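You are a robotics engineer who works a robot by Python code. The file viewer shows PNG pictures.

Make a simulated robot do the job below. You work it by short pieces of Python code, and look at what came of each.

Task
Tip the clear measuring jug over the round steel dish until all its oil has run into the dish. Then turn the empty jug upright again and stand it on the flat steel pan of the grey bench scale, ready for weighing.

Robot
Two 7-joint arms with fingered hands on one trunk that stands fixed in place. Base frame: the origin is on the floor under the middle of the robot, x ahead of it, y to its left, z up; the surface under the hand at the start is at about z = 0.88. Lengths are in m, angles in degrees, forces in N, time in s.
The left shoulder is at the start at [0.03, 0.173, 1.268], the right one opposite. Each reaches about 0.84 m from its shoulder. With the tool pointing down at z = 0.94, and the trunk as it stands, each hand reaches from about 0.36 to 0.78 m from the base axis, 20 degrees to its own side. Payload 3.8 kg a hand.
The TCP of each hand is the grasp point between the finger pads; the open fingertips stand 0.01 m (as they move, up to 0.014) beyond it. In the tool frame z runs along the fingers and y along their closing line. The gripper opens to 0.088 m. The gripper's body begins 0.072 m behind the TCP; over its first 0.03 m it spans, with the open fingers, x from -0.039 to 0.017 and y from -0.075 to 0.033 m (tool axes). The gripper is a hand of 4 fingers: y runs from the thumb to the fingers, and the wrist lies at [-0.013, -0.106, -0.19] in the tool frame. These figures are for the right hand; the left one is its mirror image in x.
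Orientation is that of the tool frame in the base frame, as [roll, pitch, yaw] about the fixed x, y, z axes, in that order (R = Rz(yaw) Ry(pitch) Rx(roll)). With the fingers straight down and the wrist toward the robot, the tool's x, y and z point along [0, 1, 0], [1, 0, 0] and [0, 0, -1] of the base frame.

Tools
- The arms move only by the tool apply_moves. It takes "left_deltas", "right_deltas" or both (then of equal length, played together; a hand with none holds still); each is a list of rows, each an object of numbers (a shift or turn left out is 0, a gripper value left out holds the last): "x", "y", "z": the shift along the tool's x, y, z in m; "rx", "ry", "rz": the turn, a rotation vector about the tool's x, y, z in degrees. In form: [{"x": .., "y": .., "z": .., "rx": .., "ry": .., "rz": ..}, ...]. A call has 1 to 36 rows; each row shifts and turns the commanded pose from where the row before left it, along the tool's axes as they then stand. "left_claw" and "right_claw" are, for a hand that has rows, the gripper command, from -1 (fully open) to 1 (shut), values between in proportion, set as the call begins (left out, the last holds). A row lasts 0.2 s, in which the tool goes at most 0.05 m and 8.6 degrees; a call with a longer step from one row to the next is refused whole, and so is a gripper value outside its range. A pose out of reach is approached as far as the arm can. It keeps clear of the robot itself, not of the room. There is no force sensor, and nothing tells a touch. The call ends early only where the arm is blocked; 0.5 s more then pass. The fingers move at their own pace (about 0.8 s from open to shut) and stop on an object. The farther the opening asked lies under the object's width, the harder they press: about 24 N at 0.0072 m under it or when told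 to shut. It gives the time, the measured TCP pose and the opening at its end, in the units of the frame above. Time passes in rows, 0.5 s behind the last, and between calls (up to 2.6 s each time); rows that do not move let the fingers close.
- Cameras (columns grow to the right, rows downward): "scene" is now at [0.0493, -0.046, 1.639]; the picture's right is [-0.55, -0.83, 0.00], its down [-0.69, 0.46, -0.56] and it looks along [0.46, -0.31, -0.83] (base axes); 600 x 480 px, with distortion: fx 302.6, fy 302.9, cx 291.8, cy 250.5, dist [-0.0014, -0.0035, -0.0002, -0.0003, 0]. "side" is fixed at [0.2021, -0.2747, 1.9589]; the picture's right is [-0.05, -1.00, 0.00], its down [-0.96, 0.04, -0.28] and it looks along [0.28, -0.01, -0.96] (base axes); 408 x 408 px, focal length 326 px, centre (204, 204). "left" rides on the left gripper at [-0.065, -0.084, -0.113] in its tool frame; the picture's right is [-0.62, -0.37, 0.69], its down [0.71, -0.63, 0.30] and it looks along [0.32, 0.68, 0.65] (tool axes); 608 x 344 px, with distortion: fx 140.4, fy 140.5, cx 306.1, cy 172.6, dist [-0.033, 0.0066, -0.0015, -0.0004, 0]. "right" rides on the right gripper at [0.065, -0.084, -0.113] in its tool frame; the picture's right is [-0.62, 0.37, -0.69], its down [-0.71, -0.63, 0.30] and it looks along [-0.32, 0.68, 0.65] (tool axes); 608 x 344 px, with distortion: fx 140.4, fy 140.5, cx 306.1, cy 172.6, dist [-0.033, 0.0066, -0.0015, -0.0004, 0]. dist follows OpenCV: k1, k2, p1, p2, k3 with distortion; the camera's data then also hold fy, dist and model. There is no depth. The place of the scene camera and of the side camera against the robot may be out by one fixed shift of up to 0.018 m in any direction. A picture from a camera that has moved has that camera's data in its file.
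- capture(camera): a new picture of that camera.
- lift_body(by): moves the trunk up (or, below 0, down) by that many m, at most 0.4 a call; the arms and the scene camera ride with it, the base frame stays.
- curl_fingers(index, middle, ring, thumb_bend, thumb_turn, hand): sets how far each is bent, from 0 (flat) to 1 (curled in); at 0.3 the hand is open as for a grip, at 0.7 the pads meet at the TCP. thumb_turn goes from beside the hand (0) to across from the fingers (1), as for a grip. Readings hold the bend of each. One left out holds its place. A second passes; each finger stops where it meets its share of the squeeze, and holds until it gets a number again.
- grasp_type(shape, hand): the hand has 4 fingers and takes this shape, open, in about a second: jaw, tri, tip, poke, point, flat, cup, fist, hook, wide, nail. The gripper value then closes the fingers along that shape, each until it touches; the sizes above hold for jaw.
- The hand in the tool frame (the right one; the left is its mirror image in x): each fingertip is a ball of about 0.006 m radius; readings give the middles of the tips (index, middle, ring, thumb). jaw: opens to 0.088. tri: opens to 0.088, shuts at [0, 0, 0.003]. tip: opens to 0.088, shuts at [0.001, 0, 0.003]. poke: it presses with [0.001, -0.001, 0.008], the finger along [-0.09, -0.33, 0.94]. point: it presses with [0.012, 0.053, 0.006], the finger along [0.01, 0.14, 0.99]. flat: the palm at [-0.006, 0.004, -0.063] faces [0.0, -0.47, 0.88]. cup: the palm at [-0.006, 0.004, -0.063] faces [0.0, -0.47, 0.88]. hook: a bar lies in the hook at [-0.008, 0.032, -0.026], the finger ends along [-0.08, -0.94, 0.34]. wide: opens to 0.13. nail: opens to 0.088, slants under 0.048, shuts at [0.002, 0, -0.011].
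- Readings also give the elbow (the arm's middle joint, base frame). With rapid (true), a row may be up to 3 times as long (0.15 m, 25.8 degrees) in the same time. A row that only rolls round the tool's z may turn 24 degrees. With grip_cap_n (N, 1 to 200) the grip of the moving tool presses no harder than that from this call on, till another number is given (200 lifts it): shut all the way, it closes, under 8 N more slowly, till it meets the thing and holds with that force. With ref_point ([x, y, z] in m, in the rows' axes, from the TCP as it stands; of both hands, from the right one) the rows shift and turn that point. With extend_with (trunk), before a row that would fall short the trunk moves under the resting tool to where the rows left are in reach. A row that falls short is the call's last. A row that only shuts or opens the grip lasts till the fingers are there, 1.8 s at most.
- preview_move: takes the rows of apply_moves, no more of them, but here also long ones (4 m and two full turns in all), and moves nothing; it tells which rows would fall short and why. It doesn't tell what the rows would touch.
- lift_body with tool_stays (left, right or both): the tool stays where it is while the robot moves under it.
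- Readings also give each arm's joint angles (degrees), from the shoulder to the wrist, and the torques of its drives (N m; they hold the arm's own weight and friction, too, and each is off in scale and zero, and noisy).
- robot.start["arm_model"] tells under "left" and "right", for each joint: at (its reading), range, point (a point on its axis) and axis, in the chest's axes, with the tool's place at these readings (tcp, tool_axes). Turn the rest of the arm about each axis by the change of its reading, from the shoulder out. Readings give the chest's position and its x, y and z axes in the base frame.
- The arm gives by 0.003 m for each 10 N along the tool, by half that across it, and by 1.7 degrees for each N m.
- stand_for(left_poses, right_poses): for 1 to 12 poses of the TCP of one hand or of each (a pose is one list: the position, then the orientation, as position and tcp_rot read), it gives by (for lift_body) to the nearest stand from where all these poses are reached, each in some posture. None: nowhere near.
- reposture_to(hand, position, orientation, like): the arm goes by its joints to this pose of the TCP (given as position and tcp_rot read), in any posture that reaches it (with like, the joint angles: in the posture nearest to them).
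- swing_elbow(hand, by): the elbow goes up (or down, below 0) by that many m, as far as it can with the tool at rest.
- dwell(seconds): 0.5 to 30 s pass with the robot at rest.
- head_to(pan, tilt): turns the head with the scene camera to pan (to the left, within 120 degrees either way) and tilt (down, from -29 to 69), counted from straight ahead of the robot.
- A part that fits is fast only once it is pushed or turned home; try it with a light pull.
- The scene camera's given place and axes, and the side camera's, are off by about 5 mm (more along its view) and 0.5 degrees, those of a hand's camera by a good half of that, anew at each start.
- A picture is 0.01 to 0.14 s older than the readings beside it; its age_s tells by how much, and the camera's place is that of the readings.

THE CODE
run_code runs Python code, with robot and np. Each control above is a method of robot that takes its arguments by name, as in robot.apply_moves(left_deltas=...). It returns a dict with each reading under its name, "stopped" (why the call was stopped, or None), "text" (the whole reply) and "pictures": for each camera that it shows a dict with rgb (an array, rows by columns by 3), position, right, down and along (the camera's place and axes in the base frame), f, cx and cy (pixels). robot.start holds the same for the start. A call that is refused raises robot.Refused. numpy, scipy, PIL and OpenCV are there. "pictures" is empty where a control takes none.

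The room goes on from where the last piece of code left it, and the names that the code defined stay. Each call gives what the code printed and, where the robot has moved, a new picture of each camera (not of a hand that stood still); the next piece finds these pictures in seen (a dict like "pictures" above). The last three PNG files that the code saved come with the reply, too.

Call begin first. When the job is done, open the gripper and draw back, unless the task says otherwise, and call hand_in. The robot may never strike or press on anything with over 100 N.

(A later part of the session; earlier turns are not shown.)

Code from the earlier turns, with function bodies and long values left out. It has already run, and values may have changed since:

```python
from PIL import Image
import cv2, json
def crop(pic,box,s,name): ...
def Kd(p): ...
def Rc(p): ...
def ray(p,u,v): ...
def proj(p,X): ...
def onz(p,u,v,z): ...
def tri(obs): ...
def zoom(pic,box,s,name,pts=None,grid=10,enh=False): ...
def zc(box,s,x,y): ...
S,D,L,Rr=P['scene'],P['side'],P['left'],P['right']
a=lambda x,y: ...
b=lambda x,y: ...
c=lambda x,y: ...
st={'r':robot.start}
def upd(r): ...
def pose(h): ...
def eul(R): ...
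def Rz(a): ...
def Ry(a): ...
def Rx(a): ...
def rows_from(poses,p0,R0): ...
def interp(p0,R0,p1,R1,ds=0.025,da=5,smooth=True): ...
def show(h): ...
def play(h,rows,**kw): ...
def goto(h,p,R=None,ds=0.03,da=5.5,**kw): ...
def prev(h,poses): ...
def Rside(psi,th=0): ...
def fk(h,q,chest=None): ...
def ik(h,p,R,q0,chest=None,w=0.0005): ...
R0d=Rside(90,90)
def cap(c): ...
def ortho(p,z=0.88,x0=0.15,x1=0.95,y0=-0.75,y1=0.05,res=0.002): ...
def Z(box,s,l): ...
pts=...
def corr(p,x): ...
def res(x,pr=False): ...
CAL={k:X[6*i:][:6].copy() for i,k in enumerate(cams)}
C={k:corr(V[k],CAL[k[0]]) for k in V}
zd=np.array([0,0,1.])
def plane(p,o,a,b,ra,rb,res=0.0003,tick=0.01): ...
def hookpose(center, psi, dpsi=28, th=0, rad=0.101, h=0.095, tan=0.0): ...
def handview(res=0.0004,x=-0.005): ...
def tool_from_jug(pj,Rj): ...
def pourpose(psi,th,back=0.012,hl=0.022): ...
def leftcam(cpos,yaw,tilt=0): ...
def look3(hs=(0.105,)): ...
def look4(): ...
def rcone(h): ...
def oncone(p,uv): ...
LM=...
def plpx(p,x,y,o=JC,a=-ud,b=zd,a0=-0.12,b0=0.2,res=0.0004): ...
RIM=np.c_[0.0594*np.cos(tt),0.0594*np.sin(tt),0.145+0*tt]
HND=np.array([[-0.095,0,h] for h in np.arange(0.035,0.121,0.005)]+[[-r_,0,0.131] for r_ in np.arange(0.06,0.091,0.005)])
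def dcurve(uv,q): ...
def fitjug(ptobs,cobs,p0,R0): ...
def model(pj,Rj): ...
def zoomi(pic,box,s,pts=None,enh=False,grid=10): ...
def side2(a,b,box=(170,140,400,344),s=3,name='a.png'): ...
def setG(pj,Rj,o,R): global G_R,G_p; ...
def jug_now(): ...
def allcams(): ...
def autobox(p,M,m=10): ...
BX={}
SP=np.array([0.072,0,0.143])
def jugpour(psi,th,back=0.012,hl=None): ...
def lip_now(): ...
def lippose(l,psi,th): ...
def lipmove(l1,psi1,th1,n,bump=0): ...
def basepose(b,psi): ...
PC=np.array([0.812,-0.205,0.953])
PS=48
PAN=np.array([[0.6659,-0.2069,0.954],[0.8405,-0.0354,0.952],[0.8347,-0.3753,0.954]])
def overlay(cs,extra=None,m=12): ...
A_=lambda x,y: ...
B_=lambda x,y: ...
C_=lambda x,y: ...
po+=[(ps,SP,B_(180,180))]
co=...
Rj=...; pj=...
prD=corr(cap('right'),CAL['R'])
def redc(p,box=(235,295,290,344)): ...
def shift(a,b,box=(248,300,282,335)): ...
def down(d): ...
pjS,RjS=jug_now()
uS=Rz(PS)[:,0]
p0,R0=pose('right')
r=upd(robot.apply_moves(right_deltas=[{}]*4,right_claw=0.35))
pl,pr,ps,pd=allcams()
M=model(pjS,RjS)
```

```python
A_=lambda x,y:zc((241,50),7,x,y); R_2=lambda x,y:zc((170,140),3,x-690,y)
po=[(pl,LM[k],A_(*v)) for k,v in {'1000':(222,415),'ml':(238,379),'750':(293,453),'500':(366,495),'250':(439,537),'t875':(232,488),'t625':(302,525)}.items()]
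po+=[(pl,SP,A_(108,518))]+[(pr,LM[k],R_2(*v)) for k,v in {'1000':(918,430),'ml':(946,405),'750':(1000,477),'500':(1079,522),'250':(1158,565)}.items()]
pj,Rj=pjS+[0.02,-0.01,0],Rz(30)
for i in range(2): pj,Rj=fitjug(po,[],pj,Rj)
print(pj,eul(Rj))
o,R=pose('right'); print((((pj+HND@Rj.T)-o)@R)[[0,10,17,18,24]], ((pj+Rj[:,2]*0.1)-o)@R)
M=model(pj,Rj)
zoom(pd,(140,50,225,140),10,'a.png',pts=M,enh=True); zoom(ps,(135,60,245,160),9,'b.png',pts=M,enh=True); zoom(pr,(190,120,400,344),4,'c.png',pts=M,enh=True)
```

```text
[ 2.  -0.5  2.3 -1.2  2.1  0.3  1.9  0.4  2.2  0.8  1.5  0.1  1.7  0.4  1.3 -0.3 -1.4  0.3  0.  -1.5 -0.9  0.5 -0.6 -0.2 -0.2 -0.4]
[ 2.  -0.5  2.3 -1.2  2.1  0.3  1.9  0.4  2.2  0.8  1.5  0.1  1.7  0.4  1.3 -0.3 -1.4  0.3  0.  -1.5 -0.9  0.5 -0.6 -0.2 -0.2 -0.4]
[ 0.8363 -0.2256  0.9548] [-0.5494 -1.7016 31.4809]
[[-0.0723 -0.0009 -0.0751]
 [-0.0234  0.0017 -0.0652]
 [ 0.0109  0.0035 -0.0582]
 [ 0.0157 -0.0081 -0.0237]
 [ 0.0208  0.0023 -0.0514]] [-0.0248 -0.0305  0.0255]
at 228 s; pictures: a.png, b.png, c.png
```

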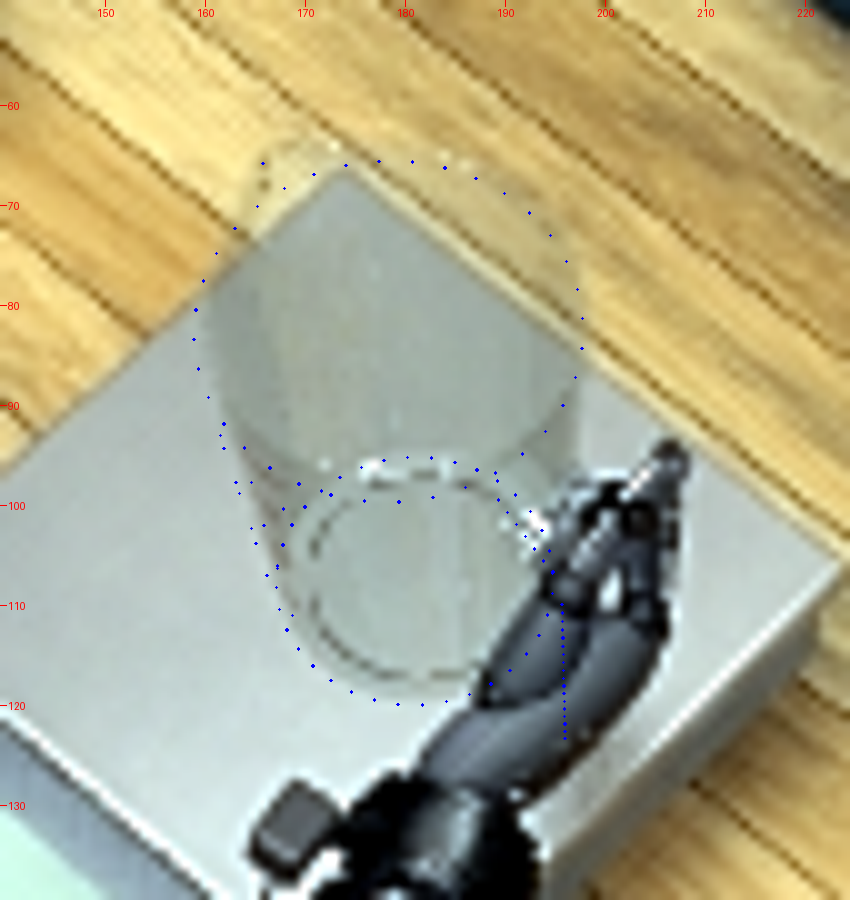

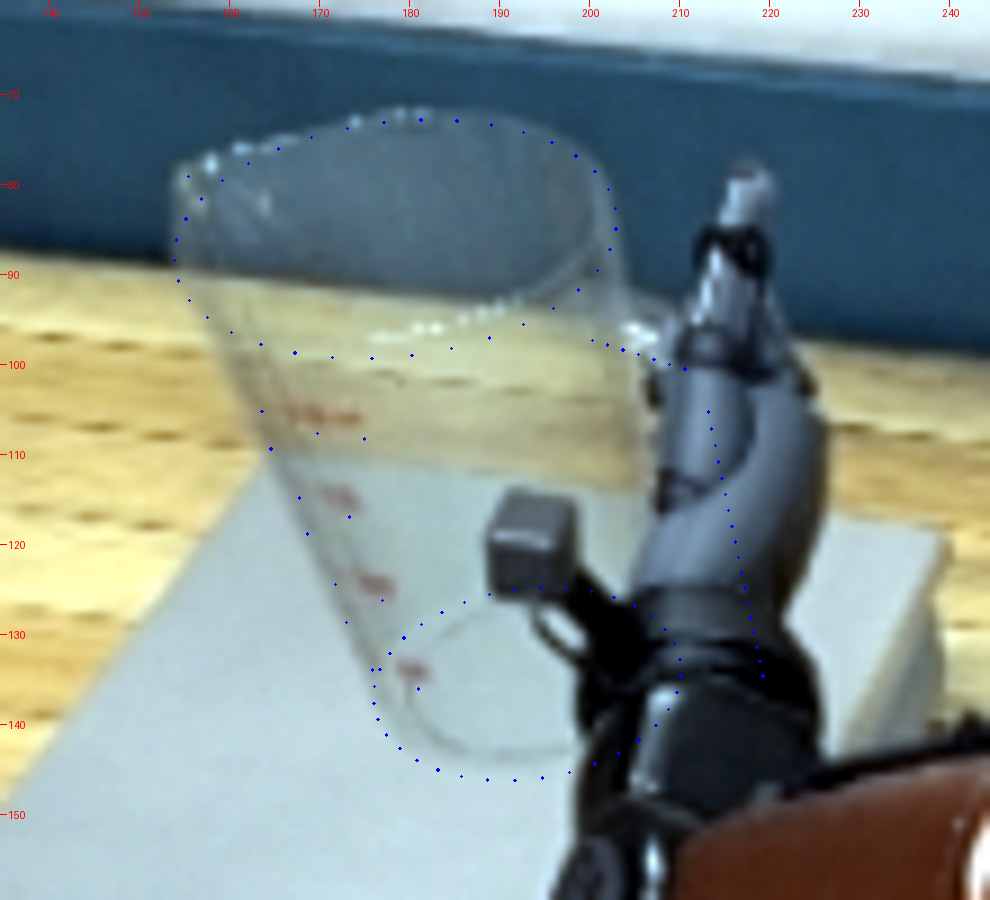

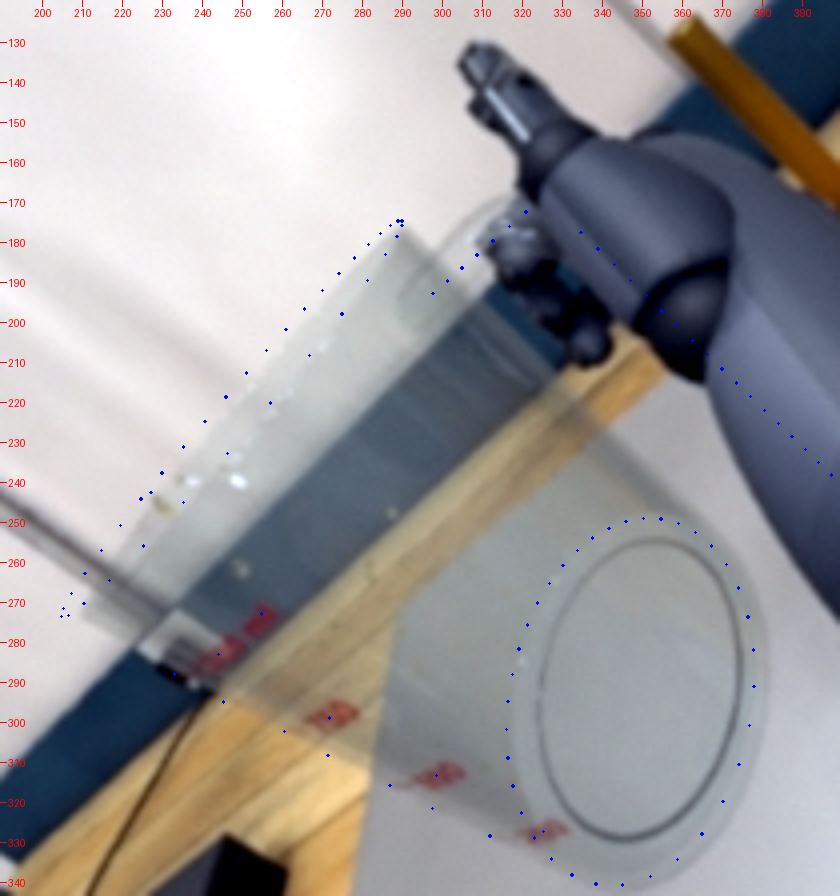

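```python
uS=Rz(31)[:,0]; vS=Rz(31)[:,1]
plA=pl
p0,R0=pose('right')
goto('right',p0-uS*0.004-vS*0.002-zd*0.001,ds=0.002)
for g_ in (0.1,-0.2,-0.6,-1):
    r=upd(robot.apply_moves(right_deltas=[{}]*3,right_claw=g_)); print(g_,r['right_fingertips'],shift(plA,cap('left'),box=(266,100,308,130)))
pl,pr,ps,pd=allcams()
side2(plA,pl,box=(241,50,370,171),s=5); zoom(pd,(140,50,225,140),10,'b.png',enh=True)
```

```text
t 228.9 right [0.8055, -0.2648, 1.0728] [12.3, -76.4, 179.1] w 0.013 q [11.3, 75.4, 11.7, 52.1, 8.6, -60.1, 57.1] elb [0.3474, -0.2425, 1.1562] stop None
0.1 [[0.0058, 0.0083, -0.0292], [-0.0096, 0.009, -0.0256], [-0.0236, 0.0056, -0.0298], [0.0421, 0.0417, -0.0347]] (array([0., 0.]), 0.99)
-0.2 [[0.0061, 0.0124, -0.0248], [-0.0088, 0.0132, -0.0198], [-0.023, 0.0097, -0.025], [0.0421, 0.0417, -0.0347]] (array([0., 0.]), 0.99)
-0.6 [[0.006, 0.0189, -0.0187], [-0.0089, 0.0214, -0.0143], [-0.023, 0.0169, -0.0178], [0.0421, 0.0417, -0.0347]] (array([0., 0.]), 0.99)
-1 [[0.0058, 0.0283, -0.0144], [-0.0096, 0.0309, -0.0091], [-0.024, 0.0258, -0.0135], [0.0421, 0.0417, -0.0347]] (array([0., 0.]), 0.99)
at 233 s; pictures: scene, right, side, a.png, b.png
```

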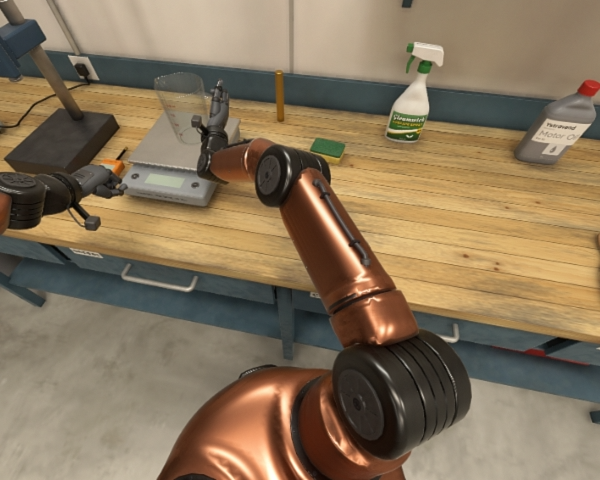

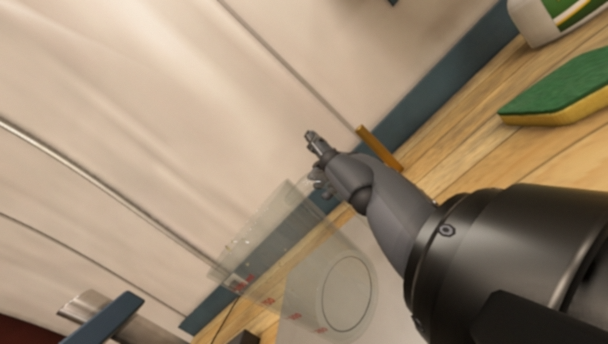

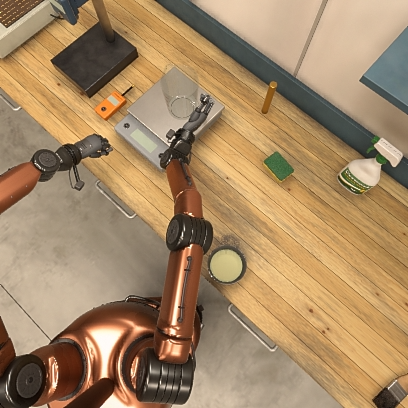

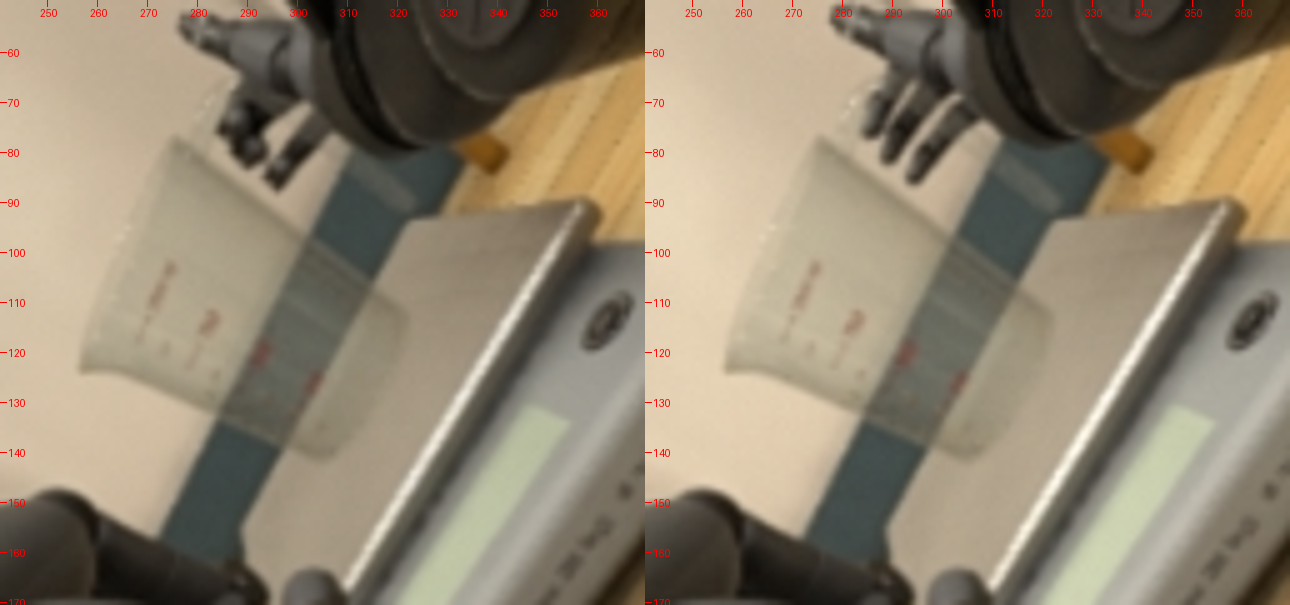

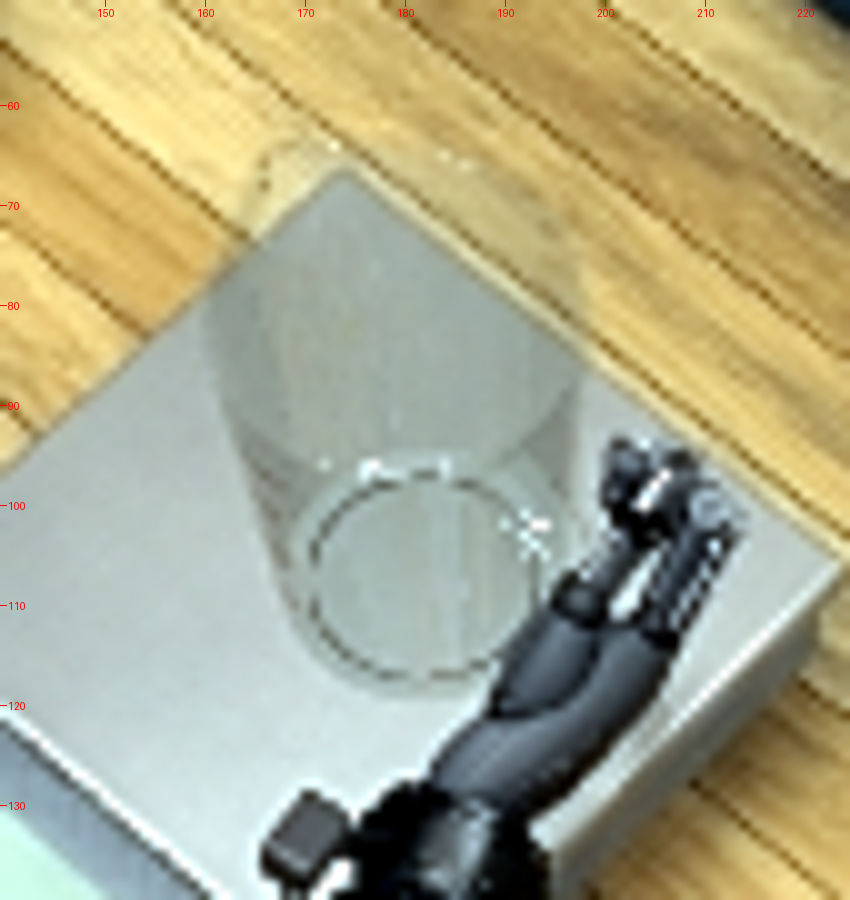

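```python
p0,R0=pose('right')
goto('right',p0-uS*0.07-vS*0.015,ds=0.008)
print(shift(plA,cap('left'),box=(266,100,308,130)))
goto('right',p0-uS*0.13-vS*0.05+zd*0.06,ds=0.02)
goto('right',(0.53,-0.47,1.18),Rside(40,30),ds=0.025)
print(shift(plA,cap('left'),box=(266,100,308,130)))
pl,pr,ps,pd=allcams()
zoom(pl,(241,50,370,201),6,'a.png'); zoom(pd,(105,50,235,180),7,'b.png')
```

```text
t 236.0 right [0.7542, -0.3139, 1.0745] [12.3, -76.4, 179.1] w 0.04 q [17.6, 64.7, 10.3, 72.4, 4.0, -68.3, 63.7] elb [0.3246, -0.2923, 1.1986] stop None
(array([0., 0.]), 0.99)
t 237.9 right [0.718, -0.3754, 1.1307] [12.3, -76.4, 179.1] w 0.04 q [23.0, 51.6, 9.8, 83.1, 1.1, -65.2, 67.6] elb [0.2829, -0.3313, 1.254] stop None
t 241.6 right [0.5313, -0.4683, 1.1801] [179.5, -60.0, 40.1] w 0.04 q [48.9, 12.6, 10.1, 97.7, -100.4, -26.7, 136.8] elb [0.1059, -0.3509, 1.3941] stop None
(array([0., 0.]), 0.99)
at 242 s; pictures: scene, right, side, a.png, b.png
```

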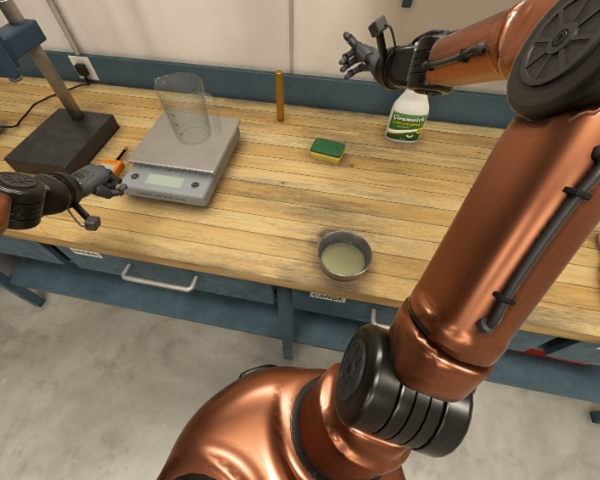

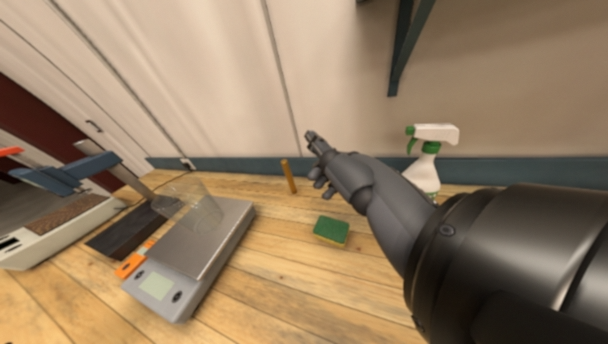

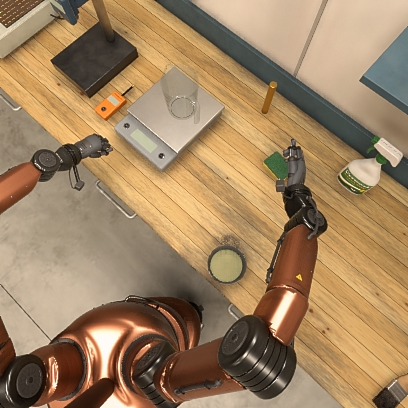

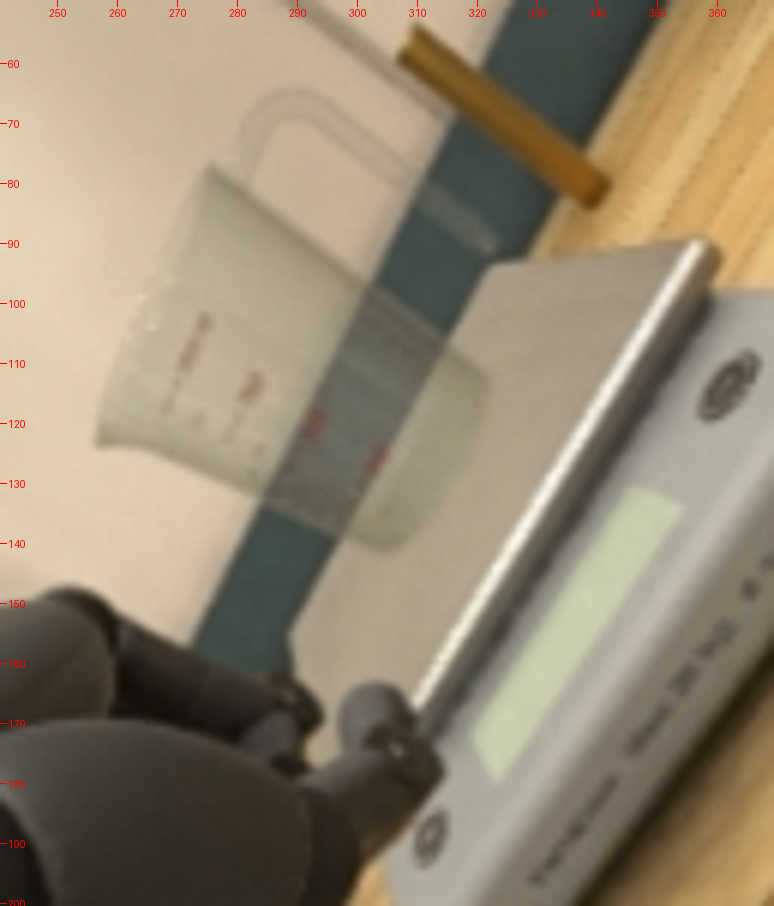

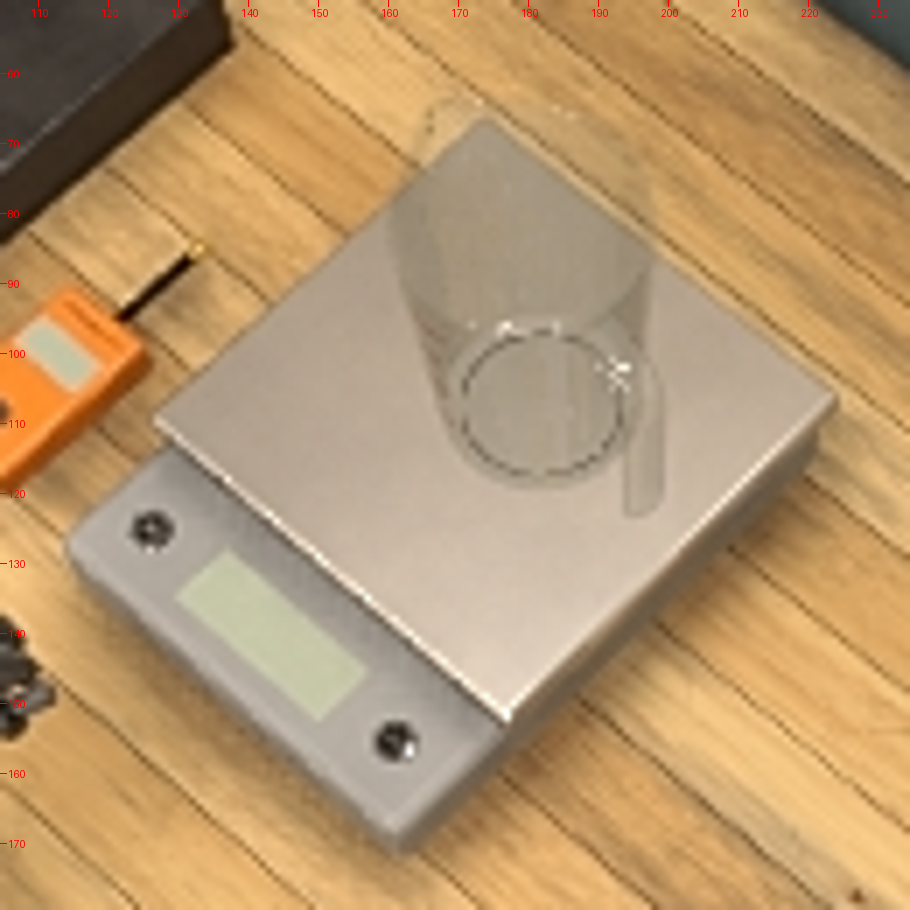

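```python
p0,R0=pose('left')
goto('left',p0+[-0.12,0.0,0.10])
goto('left',(0.42,-0.16,1.10),Rz(-45)@R0d)
pchk=corr(cap('left'),CAL['L'])
goto('left',(0.45,0.10,1.15),R0d)
upd(robot.grasp_type(shape='jaw',hand='left')); upd(robot.grasp_type(shape='jaw',hand='right'))
upd(robot.lift_body(by=0.137))
r=upd(robot.dwell(seconds=2)); show('left'); show('right')
pd=cap('side')
Image.fromarray(np.hstack([zoomi(D,(40,20,408,330),2,grid=0),zoomi(pd,(40,20,408,330),2,grid=0)])).save('a.png')
zoom(pchk,(330,20,600,220),4,'b.png',grid=0)
```

```text
t 243.8 left [0.5424, 0.0239, 1.0997] [161.9, -8.2, 41.3] w 0.0231 q [10.9, 27.0, 26.7, 108.5, 20.9, 5.9, -71.6] elb [0.2051, 0.2836, 1.3805] stop None
t 246.5 left [0.4206, -0.1608, 1.0991] [179.7, 0.0, 44.8] w 0.0231 q [-66.6, 36.3, -33.2, 103.7, 21.4, 21.4, -25.3] elb [0.1331, 0.0782, 1.4209] stop None
t 249.8 left [0.4489, 0.1005, 1.153] [-179.8, 0.0, 90.1] w 0.0231 q [-91.0, 28.8, -86.1, 117.2, 9.2, 26.1, 0.8] elb [0.064, 0.1215, 1.4457] stop None
t 256.0 left [0.4496, 0.1014, 1.2889] [-179.8, 0.0, 90.1] w 0.0817 q [-90.9, 29.0, -86.1, 117.0, 9.6, 26.2, 0.4] elb [0.0624, 0.1196, 1.5819] stop None
t 256.0 right [0.5312, -0.4686, 1.319] [179.6, -59.9, 40.2] w 0.0817 q [47.9, 12.5, 9.1, 97.5, -100.7, -26.8, 137.3] elb [0.1027, -0.3475, 1.5292] stop None
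at 256 s; pictures: scene, right, left, side, a.png, b.png
```

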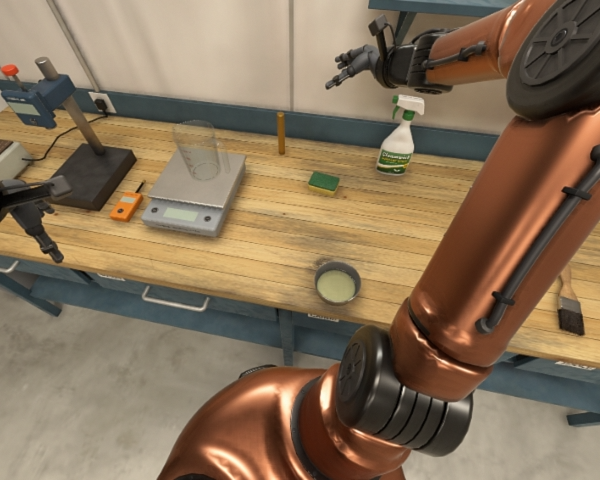

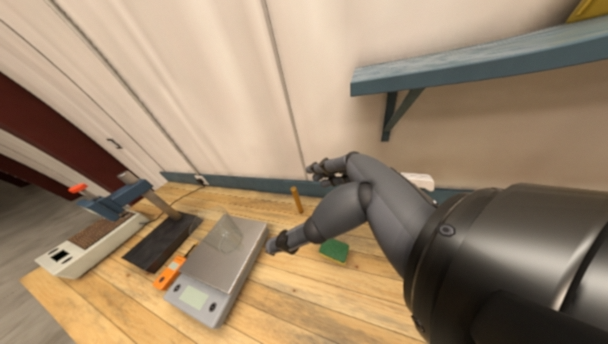

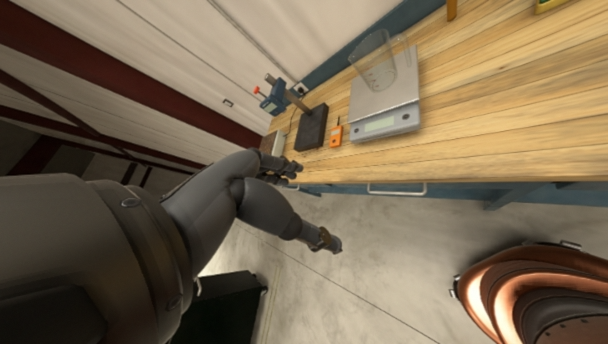

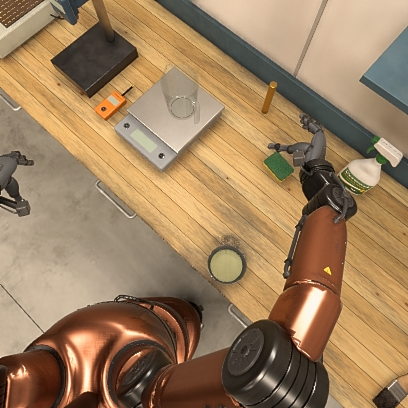

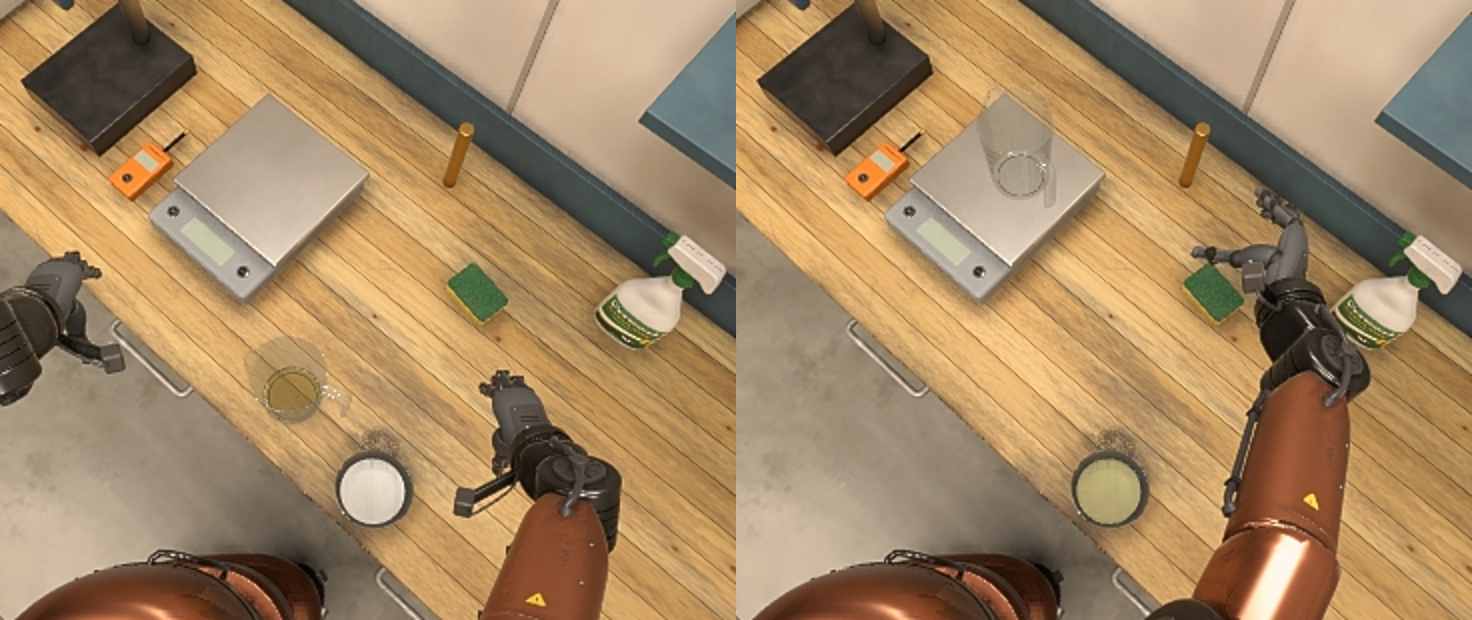

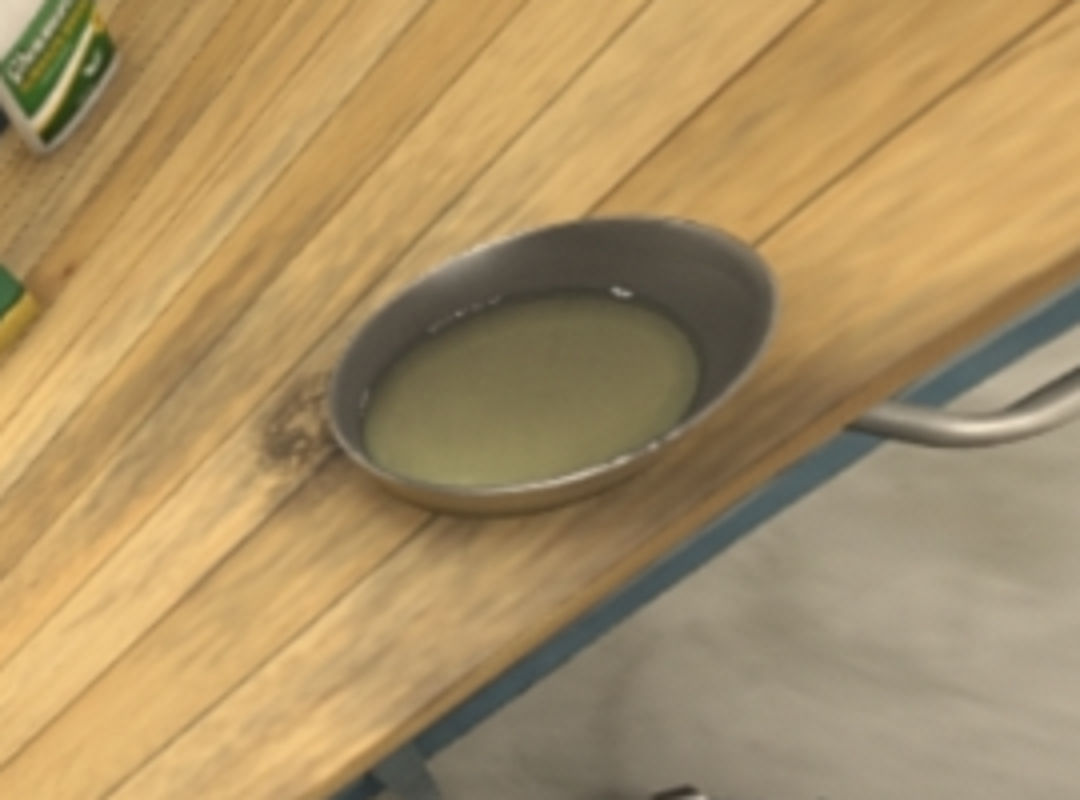

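Request:
hand_in()

```text
Handed in.
```

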